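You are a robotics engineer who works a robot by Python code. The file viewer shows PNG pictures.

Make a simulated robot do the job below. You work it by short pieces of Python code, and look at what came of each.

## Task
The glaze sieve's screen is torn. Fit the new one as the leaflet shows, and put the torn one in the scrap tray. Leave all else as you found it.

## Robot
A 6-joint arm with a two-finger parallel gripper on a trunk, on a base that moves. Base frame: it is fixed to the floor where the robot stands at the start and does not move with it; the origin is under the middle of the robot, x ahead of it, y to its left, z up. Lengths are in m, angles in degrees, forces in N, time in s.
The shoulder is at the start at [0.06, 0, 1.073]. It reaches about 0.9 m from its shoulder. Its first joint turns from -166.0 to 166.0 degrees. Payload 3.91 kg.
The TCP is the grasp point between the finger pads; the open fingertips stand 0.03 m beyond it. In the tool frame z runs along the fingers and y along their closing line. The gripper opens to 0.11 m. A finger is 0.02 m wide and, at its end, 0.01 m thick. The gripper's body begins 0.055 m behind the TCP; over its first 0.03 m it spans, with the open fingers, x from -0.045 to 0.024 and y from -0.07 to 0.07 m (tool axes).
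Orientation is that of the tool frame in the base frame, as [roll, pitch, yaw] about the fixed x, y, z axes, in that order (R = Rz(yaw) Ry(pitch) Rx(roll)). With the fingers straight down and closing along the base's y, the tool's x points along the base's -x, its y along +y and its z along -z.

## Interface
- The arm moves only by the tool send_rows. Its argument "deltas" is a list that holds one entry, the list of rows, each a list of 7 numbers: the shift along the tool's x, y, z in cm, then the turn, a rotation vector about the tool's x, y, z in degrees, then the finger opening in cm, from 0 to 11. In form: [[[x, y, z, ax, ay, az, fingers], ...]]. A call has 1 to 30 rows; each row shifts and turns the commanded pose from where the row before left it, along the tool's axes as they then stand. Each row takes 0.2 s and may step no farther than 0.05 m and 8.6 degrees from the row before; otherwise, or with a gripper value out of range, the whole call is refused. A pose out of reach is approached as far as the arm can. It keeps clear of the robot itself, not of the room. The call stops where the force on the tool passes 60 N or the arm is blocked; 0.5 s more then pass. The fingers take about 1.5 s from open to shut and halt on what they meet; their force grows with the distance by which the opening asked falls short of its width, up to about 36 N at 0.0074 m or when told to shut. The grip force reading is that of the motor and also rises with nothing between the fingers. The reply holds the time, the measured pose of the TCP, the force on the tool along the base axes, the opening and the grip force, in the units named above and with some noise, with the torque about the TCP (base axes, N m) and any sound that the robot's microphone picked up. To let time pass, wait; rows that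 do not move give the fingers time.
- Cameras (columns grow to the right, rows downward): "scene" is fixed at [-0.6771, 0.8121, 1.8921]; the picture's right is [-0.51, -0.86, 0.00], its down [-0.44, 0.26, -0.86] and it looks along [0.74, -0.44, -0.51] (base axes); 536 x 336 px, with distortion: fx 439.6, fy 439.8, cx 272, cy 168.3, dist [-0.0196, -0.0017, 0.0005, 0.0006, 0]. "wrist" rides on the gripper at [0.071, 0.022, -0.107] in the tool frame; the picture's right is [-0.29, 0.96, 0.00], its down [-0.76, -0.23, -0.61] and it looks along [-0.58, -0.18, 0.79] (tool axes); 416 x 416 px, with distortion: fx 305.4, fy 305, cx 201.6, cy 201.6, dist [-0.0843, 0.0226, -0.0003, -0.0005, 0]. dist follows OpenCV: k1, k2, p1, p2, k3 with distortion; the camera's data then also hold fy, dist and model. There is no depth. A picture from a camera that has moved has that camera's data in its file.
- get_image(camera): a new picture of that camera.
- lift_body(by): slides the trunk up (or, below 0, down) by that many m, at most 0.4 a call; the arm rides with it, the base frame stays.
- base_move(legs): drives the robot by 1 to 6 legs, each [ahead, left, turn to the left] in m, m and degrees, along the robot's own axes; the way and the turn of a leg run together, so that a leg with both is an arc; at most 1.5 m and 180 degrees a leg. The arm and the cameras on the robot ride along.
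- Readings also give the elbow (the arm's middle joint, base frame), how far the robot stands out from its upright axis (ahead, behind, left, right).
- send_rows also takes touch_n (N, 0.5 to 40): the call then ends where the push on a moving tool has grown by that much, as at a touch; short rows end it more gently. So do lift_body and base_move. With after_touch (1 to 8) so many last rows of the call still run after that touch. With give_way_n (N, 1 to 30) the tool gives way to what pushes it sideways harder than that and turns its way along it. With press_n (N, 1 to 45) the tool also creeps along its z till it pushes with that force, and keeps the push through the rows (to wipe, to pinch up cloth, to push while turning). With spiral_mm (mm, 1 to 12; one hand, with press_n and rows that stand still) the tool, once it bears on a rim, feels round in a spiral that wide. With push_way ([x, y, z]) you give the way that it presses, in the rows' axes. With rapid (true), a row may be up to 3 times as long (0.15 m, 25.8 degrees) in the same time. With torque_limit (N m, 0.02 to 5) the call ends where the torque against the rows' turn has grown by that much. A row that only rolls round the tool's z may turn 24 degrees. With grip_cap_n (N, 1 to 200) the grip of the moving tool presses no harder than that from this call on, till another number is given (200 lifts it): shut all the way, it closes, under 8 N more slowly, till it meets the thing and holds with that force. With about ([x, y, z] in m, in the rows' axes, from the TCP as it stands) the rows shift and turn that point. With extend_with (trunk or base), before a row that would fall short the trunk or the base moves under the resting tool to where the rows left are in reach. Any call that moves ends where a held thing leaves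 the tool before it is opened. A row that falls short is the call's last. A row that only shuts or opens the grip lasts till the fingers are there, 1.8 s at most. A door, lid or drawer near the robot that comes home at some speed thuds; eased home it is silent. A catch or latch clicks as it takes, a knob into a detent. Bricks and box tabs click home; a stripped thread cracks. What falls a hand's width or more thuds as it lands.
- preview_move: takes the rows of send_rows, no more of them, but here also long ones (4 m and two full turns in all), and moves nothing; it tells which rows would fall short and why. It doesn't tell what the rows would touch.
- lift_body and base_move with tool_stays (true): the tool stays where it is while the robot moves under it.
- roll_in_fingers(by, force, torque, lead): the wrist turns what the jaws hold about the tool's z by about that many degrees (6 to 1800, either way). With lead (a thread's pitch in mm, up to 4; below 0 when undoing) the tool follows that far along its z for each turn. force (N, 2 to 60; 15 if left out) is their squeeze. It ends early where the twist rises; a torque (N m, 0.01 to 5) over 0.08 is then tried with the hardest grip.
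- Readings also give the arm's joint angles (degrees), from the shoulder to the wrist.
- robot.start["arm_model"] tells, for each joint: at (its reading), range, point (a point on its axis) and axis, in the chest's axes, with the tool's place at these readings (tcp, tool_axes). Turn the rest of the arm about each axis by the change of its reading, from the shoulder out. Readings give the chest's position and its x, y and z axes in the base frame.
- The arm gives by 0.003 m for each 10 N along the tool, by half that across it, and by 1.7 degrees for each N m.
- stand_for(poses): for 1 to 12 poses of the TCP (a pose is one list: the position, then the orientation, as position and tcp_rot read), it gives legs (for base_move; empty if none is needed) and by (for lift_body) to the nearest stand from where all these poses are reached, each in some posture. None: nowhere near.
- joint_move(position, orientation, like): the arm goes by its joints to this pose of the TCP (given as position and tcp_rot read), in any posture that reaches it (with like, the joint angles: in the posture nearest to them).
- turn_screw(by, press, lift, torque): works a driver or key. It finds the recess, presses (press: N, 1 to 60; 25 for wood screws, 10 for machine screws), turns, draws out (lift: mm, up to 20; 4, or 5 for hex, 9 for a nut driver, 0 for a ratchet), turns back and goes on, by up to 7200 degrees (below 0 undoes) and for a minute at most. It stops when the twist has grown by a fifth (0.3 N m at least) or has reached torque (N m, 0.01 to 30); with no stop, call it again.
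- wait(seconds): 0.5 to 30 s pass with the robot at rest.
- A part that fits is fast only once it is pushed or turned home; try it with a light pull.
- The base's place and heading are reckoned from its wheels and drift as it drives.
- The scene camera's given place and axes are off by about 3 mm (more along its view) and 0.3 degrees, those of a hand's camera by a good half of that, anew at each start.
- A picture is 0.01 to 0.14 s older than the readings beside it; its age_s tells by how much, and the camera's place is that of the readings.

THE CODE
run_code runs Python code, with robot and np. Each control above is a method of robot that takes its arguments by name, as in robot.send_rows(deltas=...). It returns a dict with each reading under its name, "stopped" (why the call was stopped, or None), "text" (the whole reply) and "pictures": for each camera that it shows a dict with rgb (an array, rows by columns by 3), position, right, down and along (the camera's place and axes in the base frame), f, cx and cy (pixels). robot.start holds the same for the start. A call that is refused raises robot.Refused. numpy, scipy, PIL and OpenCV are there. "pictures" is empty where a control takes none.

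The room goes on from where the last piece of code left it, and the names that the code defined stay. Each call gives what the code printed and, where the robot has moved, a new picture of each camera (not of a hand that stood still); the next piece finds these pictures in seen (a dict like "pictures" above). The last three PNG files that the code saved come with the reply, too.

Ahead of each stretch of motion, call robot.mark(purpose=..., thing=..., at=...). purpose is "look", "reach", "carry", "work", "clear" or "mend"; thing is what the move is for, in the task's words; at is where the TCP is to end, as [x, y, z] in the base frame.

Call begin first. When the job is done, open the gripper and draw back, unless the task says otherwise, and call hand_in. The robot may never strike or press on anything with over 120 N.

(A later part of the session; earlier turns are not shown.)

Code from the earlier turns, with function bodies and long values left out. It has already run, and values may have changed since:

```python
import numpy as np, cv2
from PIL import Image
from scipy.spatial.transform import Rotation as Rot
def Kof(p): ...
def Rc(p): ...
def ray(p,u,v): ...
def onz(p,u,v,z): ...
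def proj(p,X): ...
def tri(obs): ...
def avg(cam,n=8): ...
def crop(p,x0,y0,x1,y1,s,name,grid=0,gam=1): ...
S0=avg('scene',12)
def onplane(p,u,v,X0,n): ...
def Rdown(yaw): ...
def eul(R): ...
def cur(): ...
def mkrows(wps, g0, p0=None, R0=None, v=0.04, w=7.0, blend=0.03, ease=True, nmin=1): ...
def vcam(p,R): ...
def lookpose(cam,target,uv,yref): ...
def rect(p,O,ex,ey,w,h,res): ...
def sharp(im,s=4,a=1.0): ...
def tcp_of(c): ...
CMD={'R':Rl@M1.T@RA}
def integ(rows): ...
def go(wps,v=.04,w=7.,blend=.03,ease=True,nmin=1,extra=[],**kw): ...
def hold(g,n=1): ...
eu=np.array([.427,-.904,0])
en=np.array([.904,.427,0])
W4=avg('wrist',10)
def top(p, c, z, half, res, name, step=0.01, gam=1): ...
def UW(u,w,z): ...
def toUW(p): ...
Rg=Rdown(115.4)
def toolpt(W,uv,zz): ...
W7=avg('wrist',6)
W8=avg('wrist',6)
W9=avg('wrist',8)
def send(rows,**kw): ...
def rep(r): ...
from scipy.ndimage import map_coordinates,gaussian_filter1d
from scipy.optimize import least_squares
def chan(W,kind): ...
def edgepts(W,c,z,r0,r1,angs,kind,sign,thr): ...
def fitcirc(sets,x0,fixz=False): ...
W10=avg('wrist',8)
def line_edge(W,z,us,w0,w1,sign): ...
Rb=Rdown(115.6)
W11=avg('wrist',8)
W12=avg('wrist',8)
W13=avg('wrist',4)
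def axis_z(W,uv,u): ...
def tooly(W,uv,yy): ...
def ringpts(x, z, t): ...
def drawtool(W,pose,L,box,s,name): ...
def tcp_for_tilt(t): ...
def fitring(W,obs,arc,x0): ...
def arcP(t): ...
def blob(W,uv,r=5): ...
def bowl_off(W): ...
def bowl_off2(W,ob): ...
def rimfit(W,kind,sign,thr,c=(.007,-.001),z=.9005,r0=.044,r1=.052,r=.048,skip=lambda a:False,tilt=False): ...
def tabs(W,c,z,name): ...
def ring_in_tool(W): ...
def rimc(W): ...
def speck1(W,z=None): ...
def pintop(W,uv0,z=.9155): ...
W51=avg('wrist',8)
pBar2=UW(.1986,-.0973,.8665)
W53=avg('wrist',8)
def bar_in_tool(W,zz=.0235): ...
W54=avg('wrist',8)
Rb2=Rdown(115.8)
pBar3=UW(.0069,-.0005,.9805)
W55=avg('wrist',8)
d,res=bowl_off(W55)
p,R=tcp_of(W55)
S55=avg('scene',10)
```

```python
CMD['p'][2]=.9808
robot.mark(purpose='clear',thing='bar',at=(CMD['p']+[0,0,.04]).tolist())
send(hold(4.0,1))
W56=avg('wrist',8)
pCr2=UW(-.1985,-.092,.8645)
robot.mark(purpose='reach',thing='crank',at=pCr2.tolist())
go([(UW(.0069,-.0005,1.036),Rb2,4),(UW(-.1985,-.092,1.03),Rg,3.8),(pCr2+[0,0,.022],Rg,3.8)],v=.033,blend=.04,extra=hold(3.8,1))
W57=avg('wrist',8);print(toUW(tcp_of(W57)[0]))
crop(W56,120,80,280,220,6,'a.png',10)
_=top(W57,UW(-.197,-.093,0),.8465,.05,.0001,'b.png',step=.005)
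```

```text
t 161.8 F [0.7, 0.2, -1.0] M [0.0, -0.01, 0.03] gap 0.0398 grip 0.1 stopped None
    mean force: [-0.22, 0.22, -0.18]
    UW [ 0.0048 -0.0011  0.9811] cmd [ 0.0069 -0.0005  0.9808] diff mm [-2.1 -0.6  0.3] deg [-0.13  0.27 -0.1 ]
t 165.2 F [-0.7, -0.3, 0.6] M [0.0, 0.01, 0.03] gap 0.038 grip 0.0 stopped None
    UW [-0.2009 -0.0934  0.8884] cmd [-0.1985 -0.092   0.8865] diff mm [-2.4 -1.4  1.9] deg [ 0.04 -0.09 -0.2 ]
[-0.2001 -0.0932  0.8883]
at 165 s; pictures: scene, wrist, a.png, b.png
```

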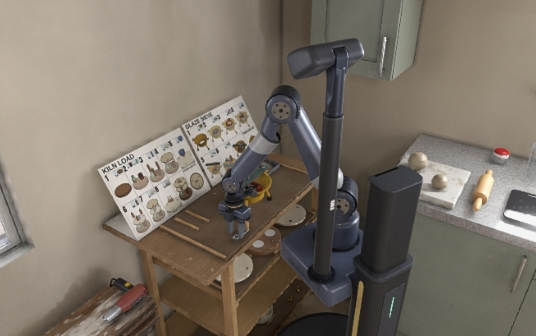

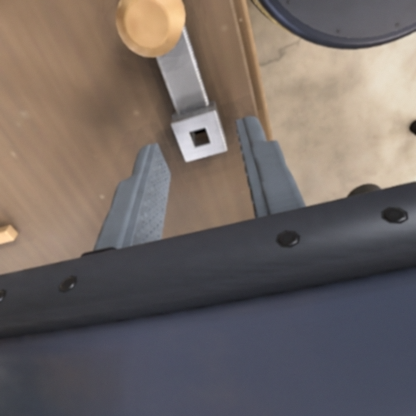

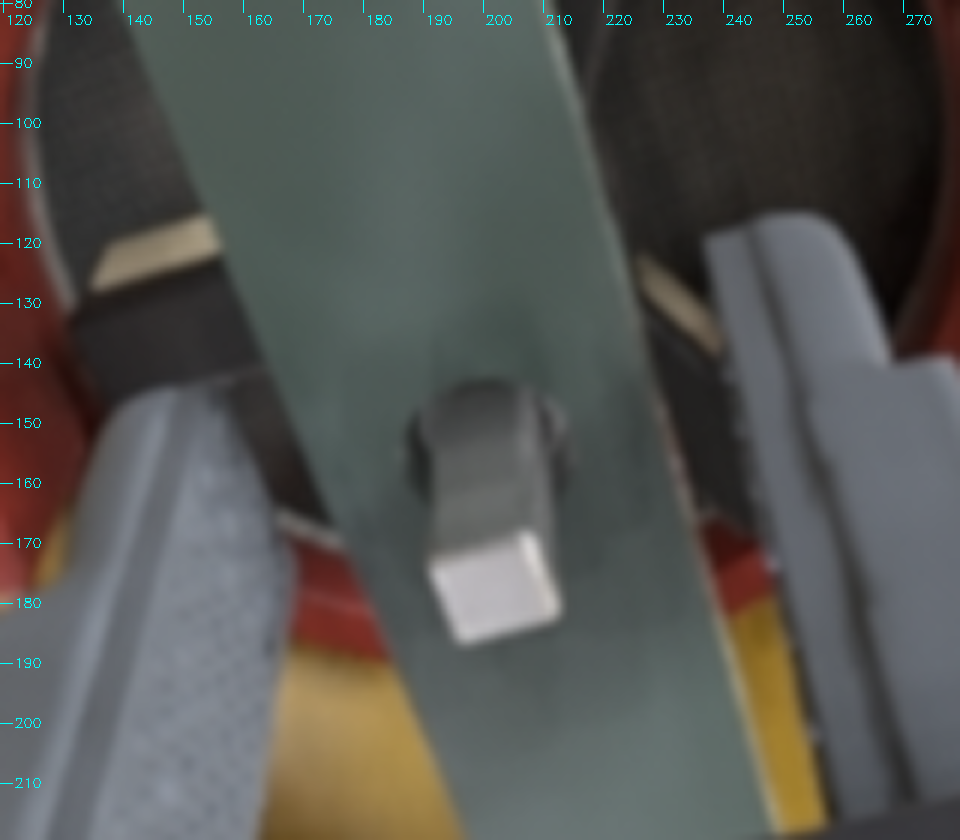

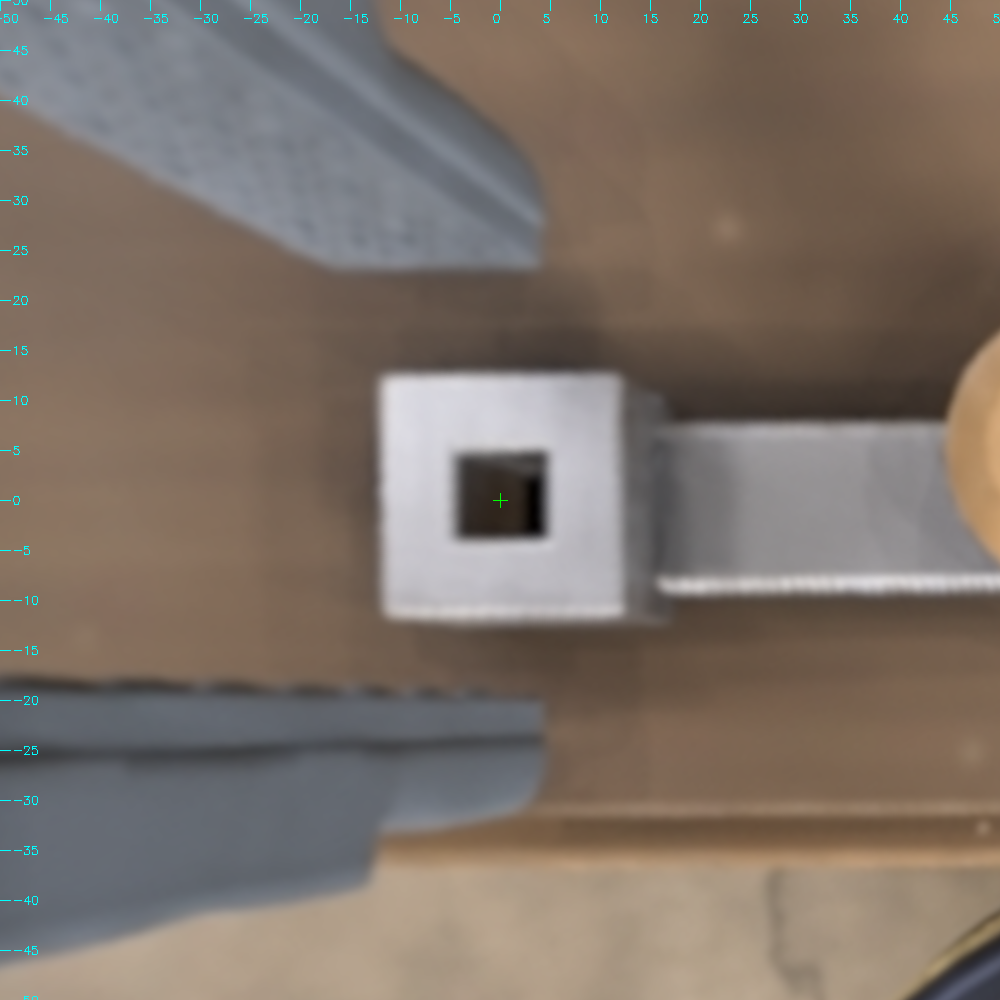

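```python
pCr2=UW(-.1982,-.0916,.8635)
go([(pCr2,Rg,3.4)],v=.008,extra=hold(0,1),grip_cap_n=30)
W58=avg('wrist',8);print(toUW(tcp_of(W58)[0]))
Image.fromarray(np.hstack([W8['rgb'][:220,85:265],W58['rgb'][:220,85:265]])).resize((1620,990),Image.BICUBIC).save('a.png')
def square(W,pts_fn,c,half,sign,span=.0016):
    # fit a square's four edges; pts_fn maps (a,b) in the plane to a world point
    L=W['rgb'].astype(float).mean(2);mid=[];ang=[]
    for k in range(4):
        n=np.array([np.cos(k*np.pi/2),np.sin(k*np.pi/2)]);t=np.array([-n[1],n[0]]);ss=np.linspace(-.65,.65,11)*half;rr=[]
        for s_ in ss:
            rs=np.linspace(half-span,half+span,65);uv=proj(W,[pts_fn(*(np.array(c)+n*r+t*s_)) for r in rs])
            pr=map_coordinates(L,[uv[:,1],uv[:,0]],order=3);rr.append(rs[(sign*gaussian_filter1d(pr,5,order=1)).argmax()])
        kk=np.polyfit(ss,rr,1);mid.append(kk[1]);ang.append(-np.degrees(kk[0]))
    return np.array([c[0]+(mid[0]-mid[2])/2,c[1]+(mid[1]-mid[3])/2]),np.array([mid[0]+mid[2],mid[1]+mid[3]]),np.round(ang,1)
def hole_in_tool(W,zz=.0178):
    p,R=tcp_of(W);return square(W,lambda a,b:p+R@[a,b,zz],(.0027,0),.0045,1)
for W in (W8,W9,W58): print(hole_in_tool(W))
for k,W in (('W10',W10),('W11',W11),('W55',W55),('W56',W56)):
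    d,res=bowl_off(W);c,sz,an=square(W,lambda a,b:UW(a+d[0],b+d[1],.976+d[2]),(.0063,-.0013),.0039,-1);print(k,c,sz,an,res)
for k,W in (('W7',W7),('W8',W8)):
    d,res=bowl_off(W);print(k,toUW(tcp_of(W)[0])-d,res)
```

```text
t 168.0 F [0.1, -0.5, -0.4] M [0.04, -0.01, 0.02] gap 0.0237 grip 28.7 stopped None
    UW [-0.1992 -0.0911  0.8658] cmd [-0.1982 -0.0916  0.8635] diff mm [-1.   0.5  2.3] deg [0.09 0.04 0.1 ]
[-0.1995 -0.0923  0.8662]
(array([ 0.0027, -0.0001]), array([0.0093, 0.0088]), array([-0.3,  1. ,  0.2, -1.9]))
(array([ 0.0027, -0.0002]), array([0.0092, 0.0087]), array([ 2.2,  0.6, -0.3, -2.4]))
(array([ 0.0036, -0.    ]), array([0.0091, 0.0086]), array([ 1.5,  0.9,  0.7, -2.4]))
W10 [ 0.0061 -0.0014] [0.0078 0.0083] [ 0.1  1.2 -0.2  0.4] 0.2864846002218542
W11 [ 0.0059 -0.0012] [0.0075 0.0082] [5.4 0.6 1.1 4.2] 0.0007299694197513418
W55 [ 0.006  -0.0012] [0.0076 0.0082] [10.4  0.8  1.4  4.1] 0.05197622041497141
W56 [ 0.006  -0.0013] [0.0075 0.0082] [5.2 1.  1.  2.8] 0.08818126122909575
W7 [ 0.0043 -0.0015  0.991 ] 0.047417325675525035
W8 [0.0067 0.0004 1.0372] 1.8825579437722553
at 168 s; pictures: scene, wrist, a.png
```

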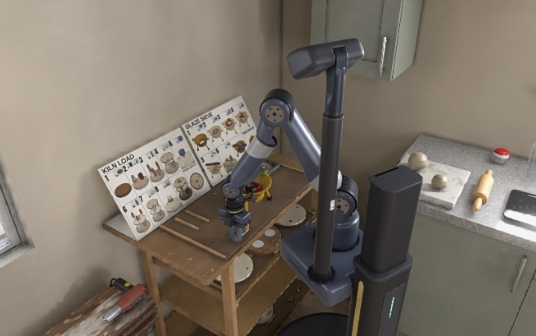

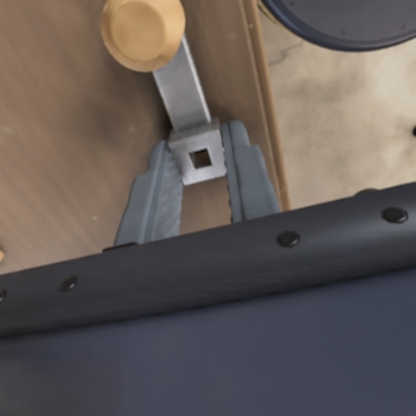

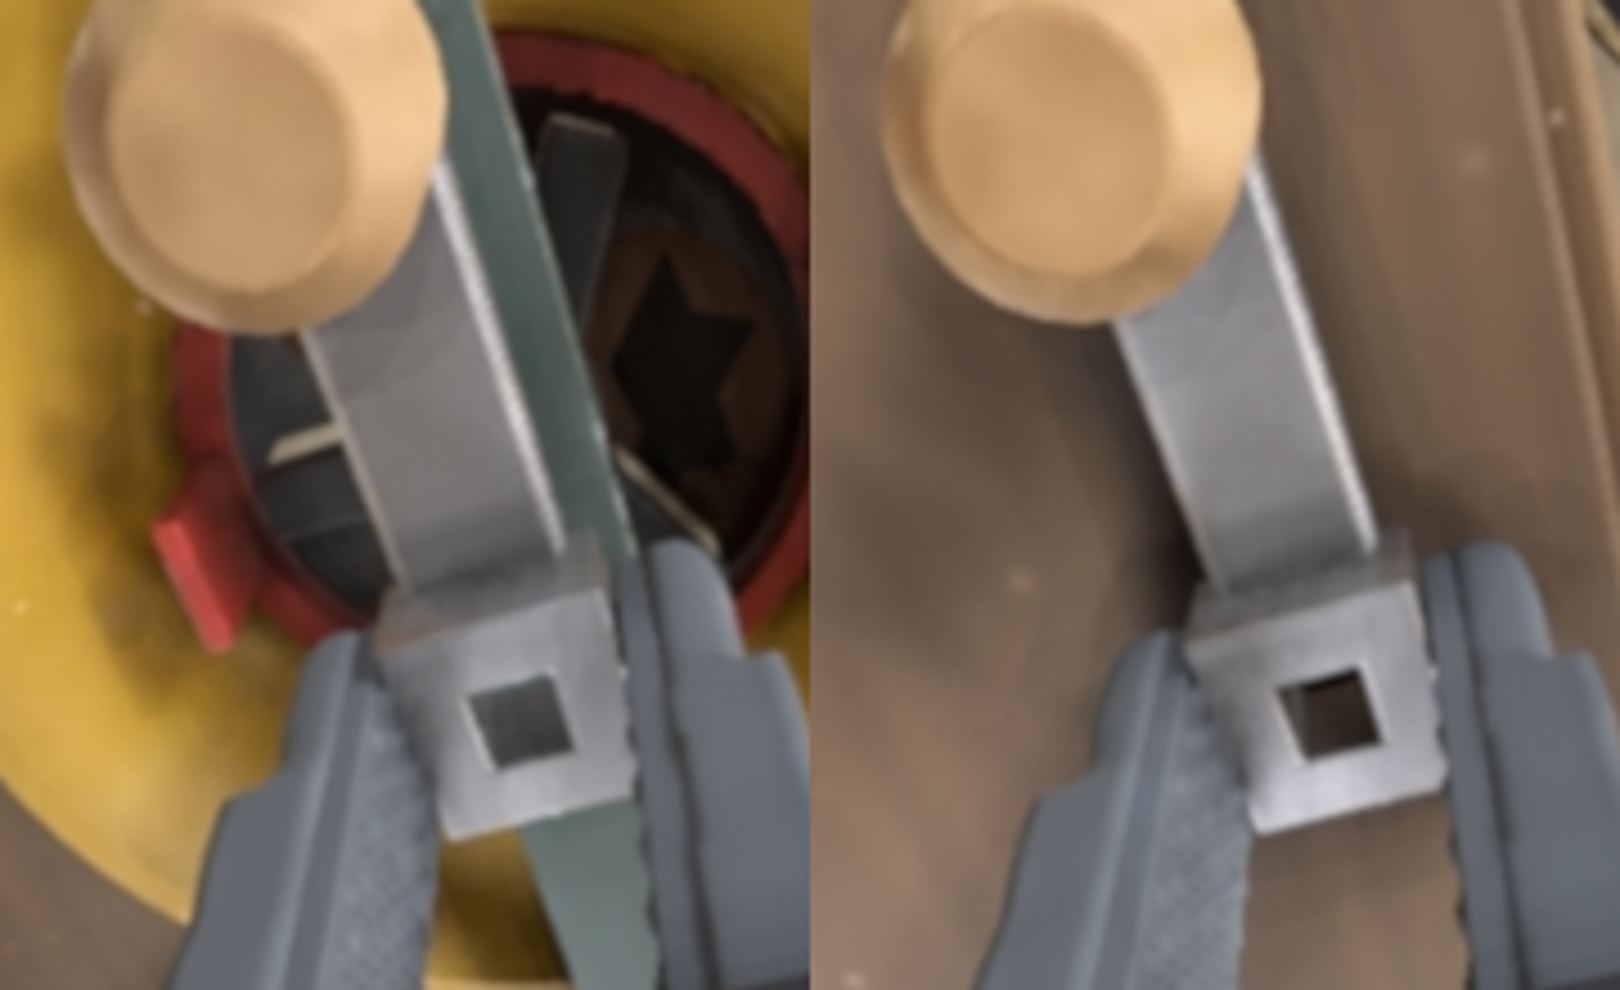

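```python
pCr3=UW(.0060,-.0006,.9915)
robot.mark(purpose='carry',thing='crank',at=pCr3.tolist())
go([(UW(-.1982,-.0916,1.045),Rg,0),(UW(.0060,-.0006,1.045),Rg,0),(pCr3+[0,0,.025],Rg,0)],v=.028,blend=.035,extra=hold(0,2))
W59=avg('wrist',8)
def relpose(W):
    x,n=rimc(W);d=x-np.array([.0071,-.0008,.9465]);p,R=tcp_of(W)
    return 'rim',(toUW(p)-d).round(4),n,'speck',(toUW(p)-speck1(W)).round(4),np.degrees(Rot.from_matrix(R@Rg.T).as_rotvec()).round(2)
for k,W in (('W7',W7),('W8',W8),('W54',W54),('W59',W59)): print(k,relpose(W))
print(hole_in_tool(W59))
Image.fromarray(np.hstack([W8['rgb'][:240,70:330],W59['rgb'][:240,70:330]])).resize((1560,720),Image.BICUBIC).save('a.png')
```

```text
t 171.9 F [-0.4, 0.4, -1.5] M [0.02, 0.01, 0.0] gap 0.0237 grip 28.1 stopped None
    mean force: [0.3, -0.09, -1.29]
    UW [ 0.0052 -0.0014  1.0173] cmd [ 0.006  -0.0006  1.0165] diff mm [-0.8 -0.8  0.8] deg [0.09 0.04 0.2 ]
W7 ('rim', array([ 0.0043, -0.0015,  0.9914]), 72, 'speck', array([ 0.0041, -0.0019,  0.9894]), array([ 0.01,  0.07, -0.19]))
W8 ('rim', array([ 0.0041, -0.0019,  1.0256]), 83, 'speck', array([ 0.0045, -0.0016,  1.0262]), array([ 0.08,  0.11, -0.12]))
W54 ('rim', array([ 0.0031, -0.0011,  1.0157]), 79, 'speck', array([ 0.0028, -0.0012,  1.0144]), array([-0.04,  0.18, -0.08]))
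W59 ('rim', array([ 0.0055, -0.0016,  1.0179]), 84, 'speck', array([ 0.0056, -0.0016,  1.0172]), array([ 0.05, -0.08,  0.1 ]))
(array([0.0035, 0.0001]), array([0.0093, 0.0088]), array([-0.1,  0.4,  0.6, -1.8]))
at 172 s; pictures: scene, wrist, a.png
```

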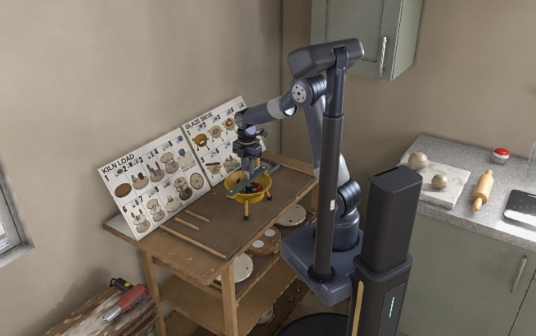

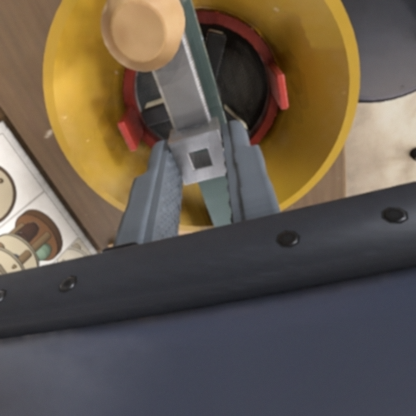

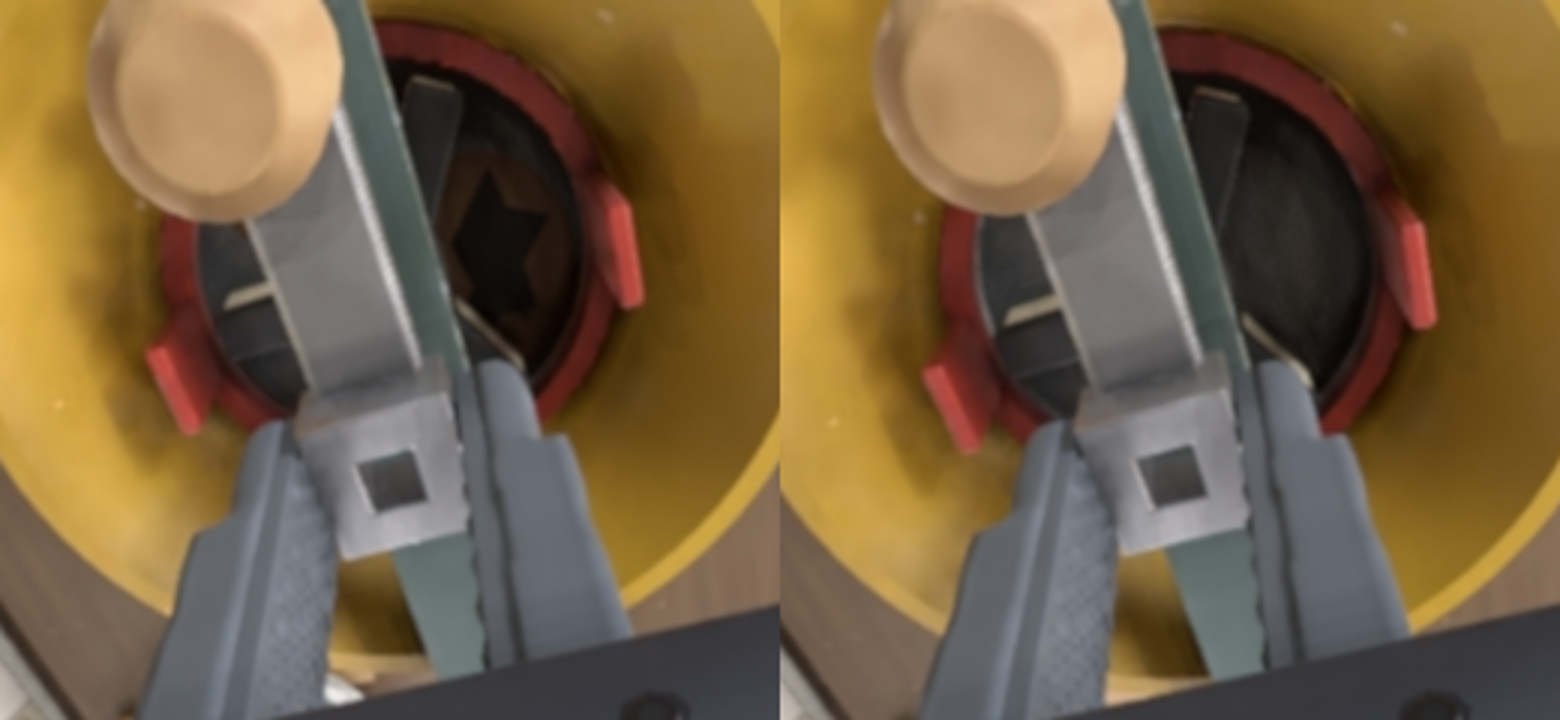

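```python
pCr3=UW(.0043,-.0004,.9915)
go([(pCr3+[0,0,.022],Rg,0)],v=.002,ease=False,extra=hold(0,1))
W60=avg('wrist',8);rp=relpose(W60);print(rp)
err=np.array([.0040,-.0014])-(rp[1][:2]+rp[4][:2])/2;print('err',err)
if np.abs(err).max()<.0007:
    pCr3=pCr3+err[0]*eu+err[1]*en
    r=go([(pCr3+[0,0,.0205],Rg,0),(pCr3+[0,0,-.005],Rg,0)],v=.0018,blend=.001,ease=False,touch_n=6)
    W61=avg('wrist',8);print(relpose(W61),hole_in_tool(W61))
    Image.fromarray(np.hstack([W7['rgb'][:240,70:330],W61['rgb'][:240,70:330]])).resize((1560,720),Image.BICUBIC).save('a.png')
```

```text
t 172.6 F [-0.4, -0.3, -1.4] M [0.05, 0.04, -0.03] gap 0.0237 grip 28.1 stopped None
    UW [ 0.0036 -0.0004  1.0147] cmd [ 0.0043 -0.0004  1.0135] diff mm [-0.7  0.   1.2] deg [0.09 0.04 0.1 ]
('rim', array([ 0.0036, -0.001 ,  1.0158]), 82, 'speck', array([ 0.0039, -0.0009,  1.0157]), array([ 0.05, -0.06,  0.09]))
err [ 0.0003 -0.0004]
t 176.4 F [-0.2, -0.2, -0.6] M [-0.03, 0.0, 0.04] gap 0.0237 grip 28.2 stopped stopped in row 16: the force on the tool changed by as much as was asked; the commanded pose now lies on the row's line, as far along as the tool got
    UW [ 0.0037 -0.0005  0.9923] cmd [ 0.0045 -0.0009  0.9923] diff mm [-0.8  0.3  0. ] deg [-0.  -0.   0.1]
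('rim', array([ 0.0039, -0.0013,  0.9927]), 70, 'speck', array([ 0.0036, -0.0015,  0.991 ]), array([-0.09, -0.11,  0.15])) (array([0.0036, 0.0007]), array([0.0094, 0.0082]), array([ -0.8,   5.2,  -5.3, -13.8]))
at 176 s; pictures: scene, wrist, a.png
```

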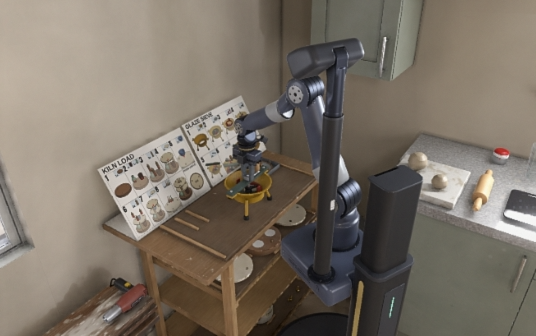

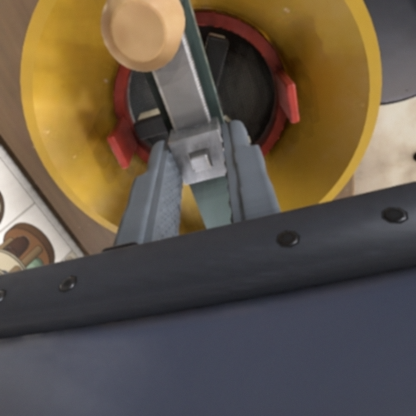

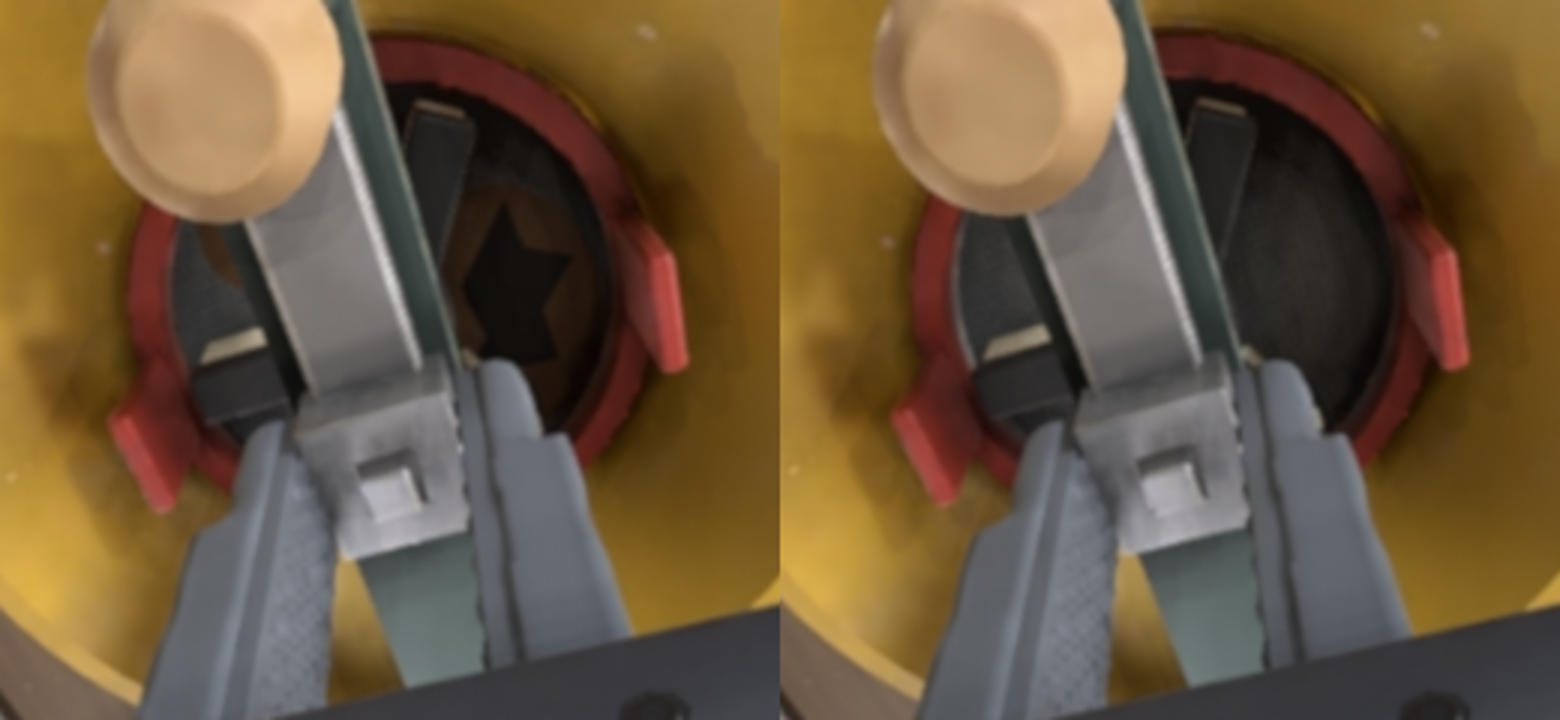

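```python
pEnd=UW(.06,0,1.115)
robot.mark(purpose='clear',thing='crank',at=pEnd.tolist())
send(hold(4.0,1),grip_cap_n=200)
go([(CMD['p']+[0,0,.065],Rg,7),(pEnd,Rg,11)],v=.025,blend=.025,extra=hold(11,1))
W62=avg('wrist',10);S62=avg('scene',12)
Image.fromarray(np.hstack([W4['rgb'][:250,100:330],W62['rgb'][:250,100:330]])).resize((1610,875),Image.BICUBIC).save('a.png')
crop(S0,160,135,330,265,5,'b.png',gam=.8);a=np.array(Image.open('b.png'))
crop(S62,160,135,330,265,5,'b.png',gam=.8);b=np.array(Image.open('b.png'))
Image.fromarray(np.hstack([a,b])).save('b.png')
Image.fromarray(np.vstack([S0['rgb'],S62['rgb']])).resize((1072,1344),Image.BICUBIC).save('c.png')
```

```text
t 177.0 F [-0.6, -0.2, -0.7] M [0.01, 0.0, 0.0] gap 0.0396 grip 0.1 stopped None
    mean force: [0.05, 0.06, 0.01]
    UW [ 0.0046 -0.0014  0.9903] cmd [ 0.0045 -0.0009  0.9923] diff mm [ 0.1 -0.6 -2. ] deg [-0.  -0.   0.2]
t 179.7 F [0.8, -0.6, 0.2] M [0.0, 0.03, -0.02] gap 0.11 grip 0.1 stopped None
    UW [ 0.0583 -0.0009  1.1149] cmd [ 0.06  -0.     1.115] diff mm [-1.7 -0.9 -0.1] deg [0.   0.22 0.1 ]
at 180 s; pictures: scene, wrist, a.png, b.png, c.png
```

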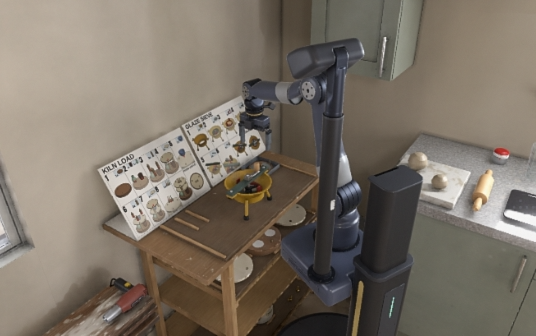

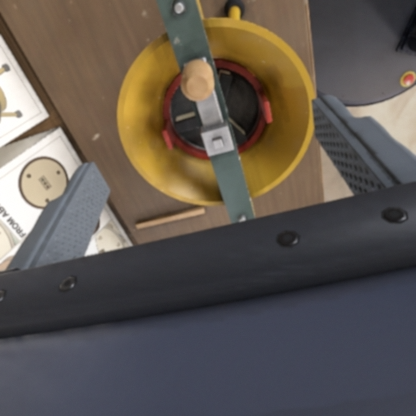

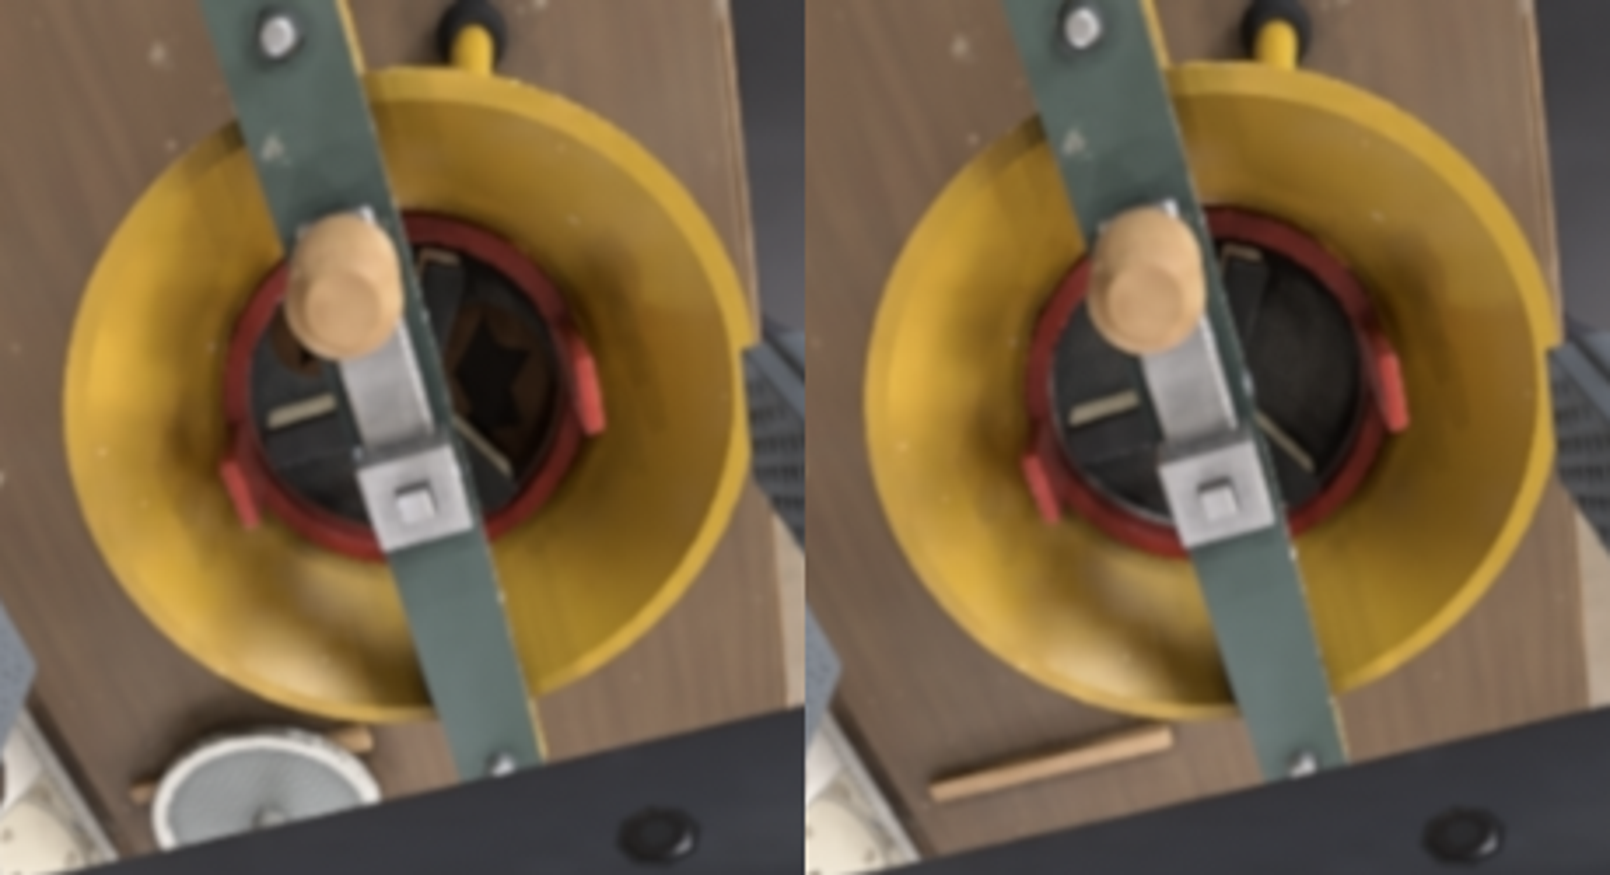

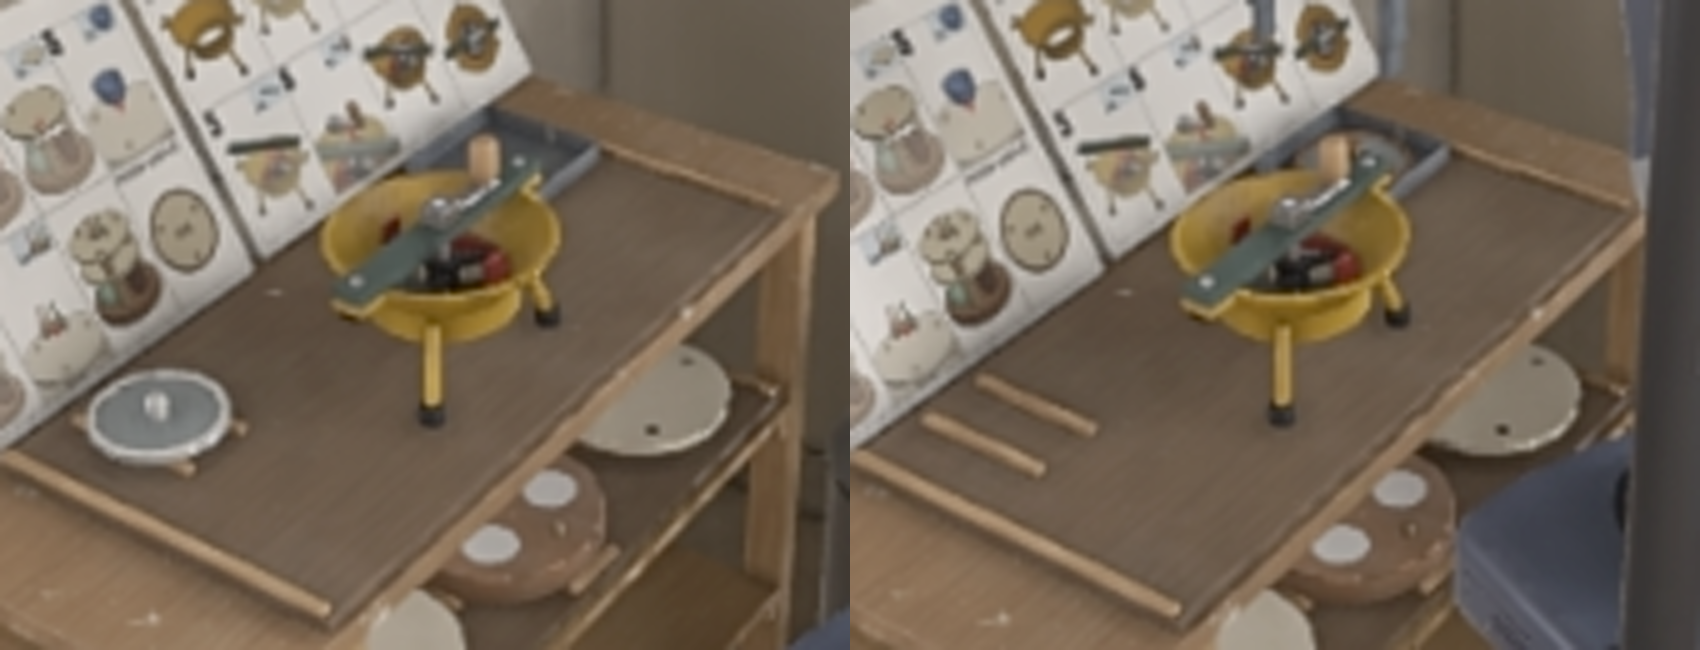

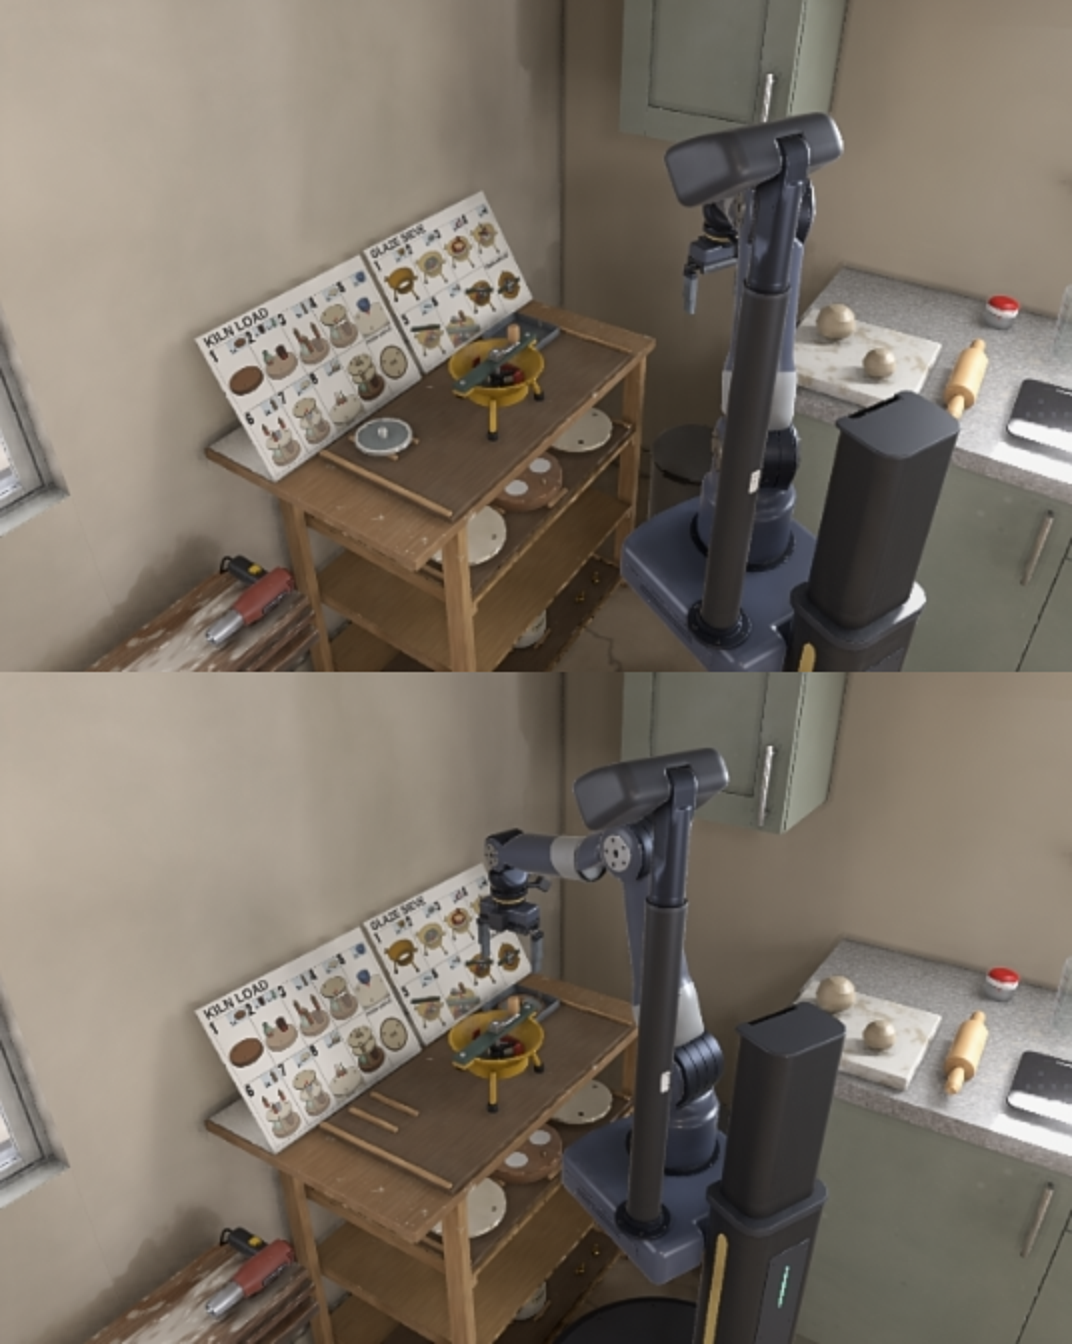

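Request:
hand_in()

```text
Handed in.
```

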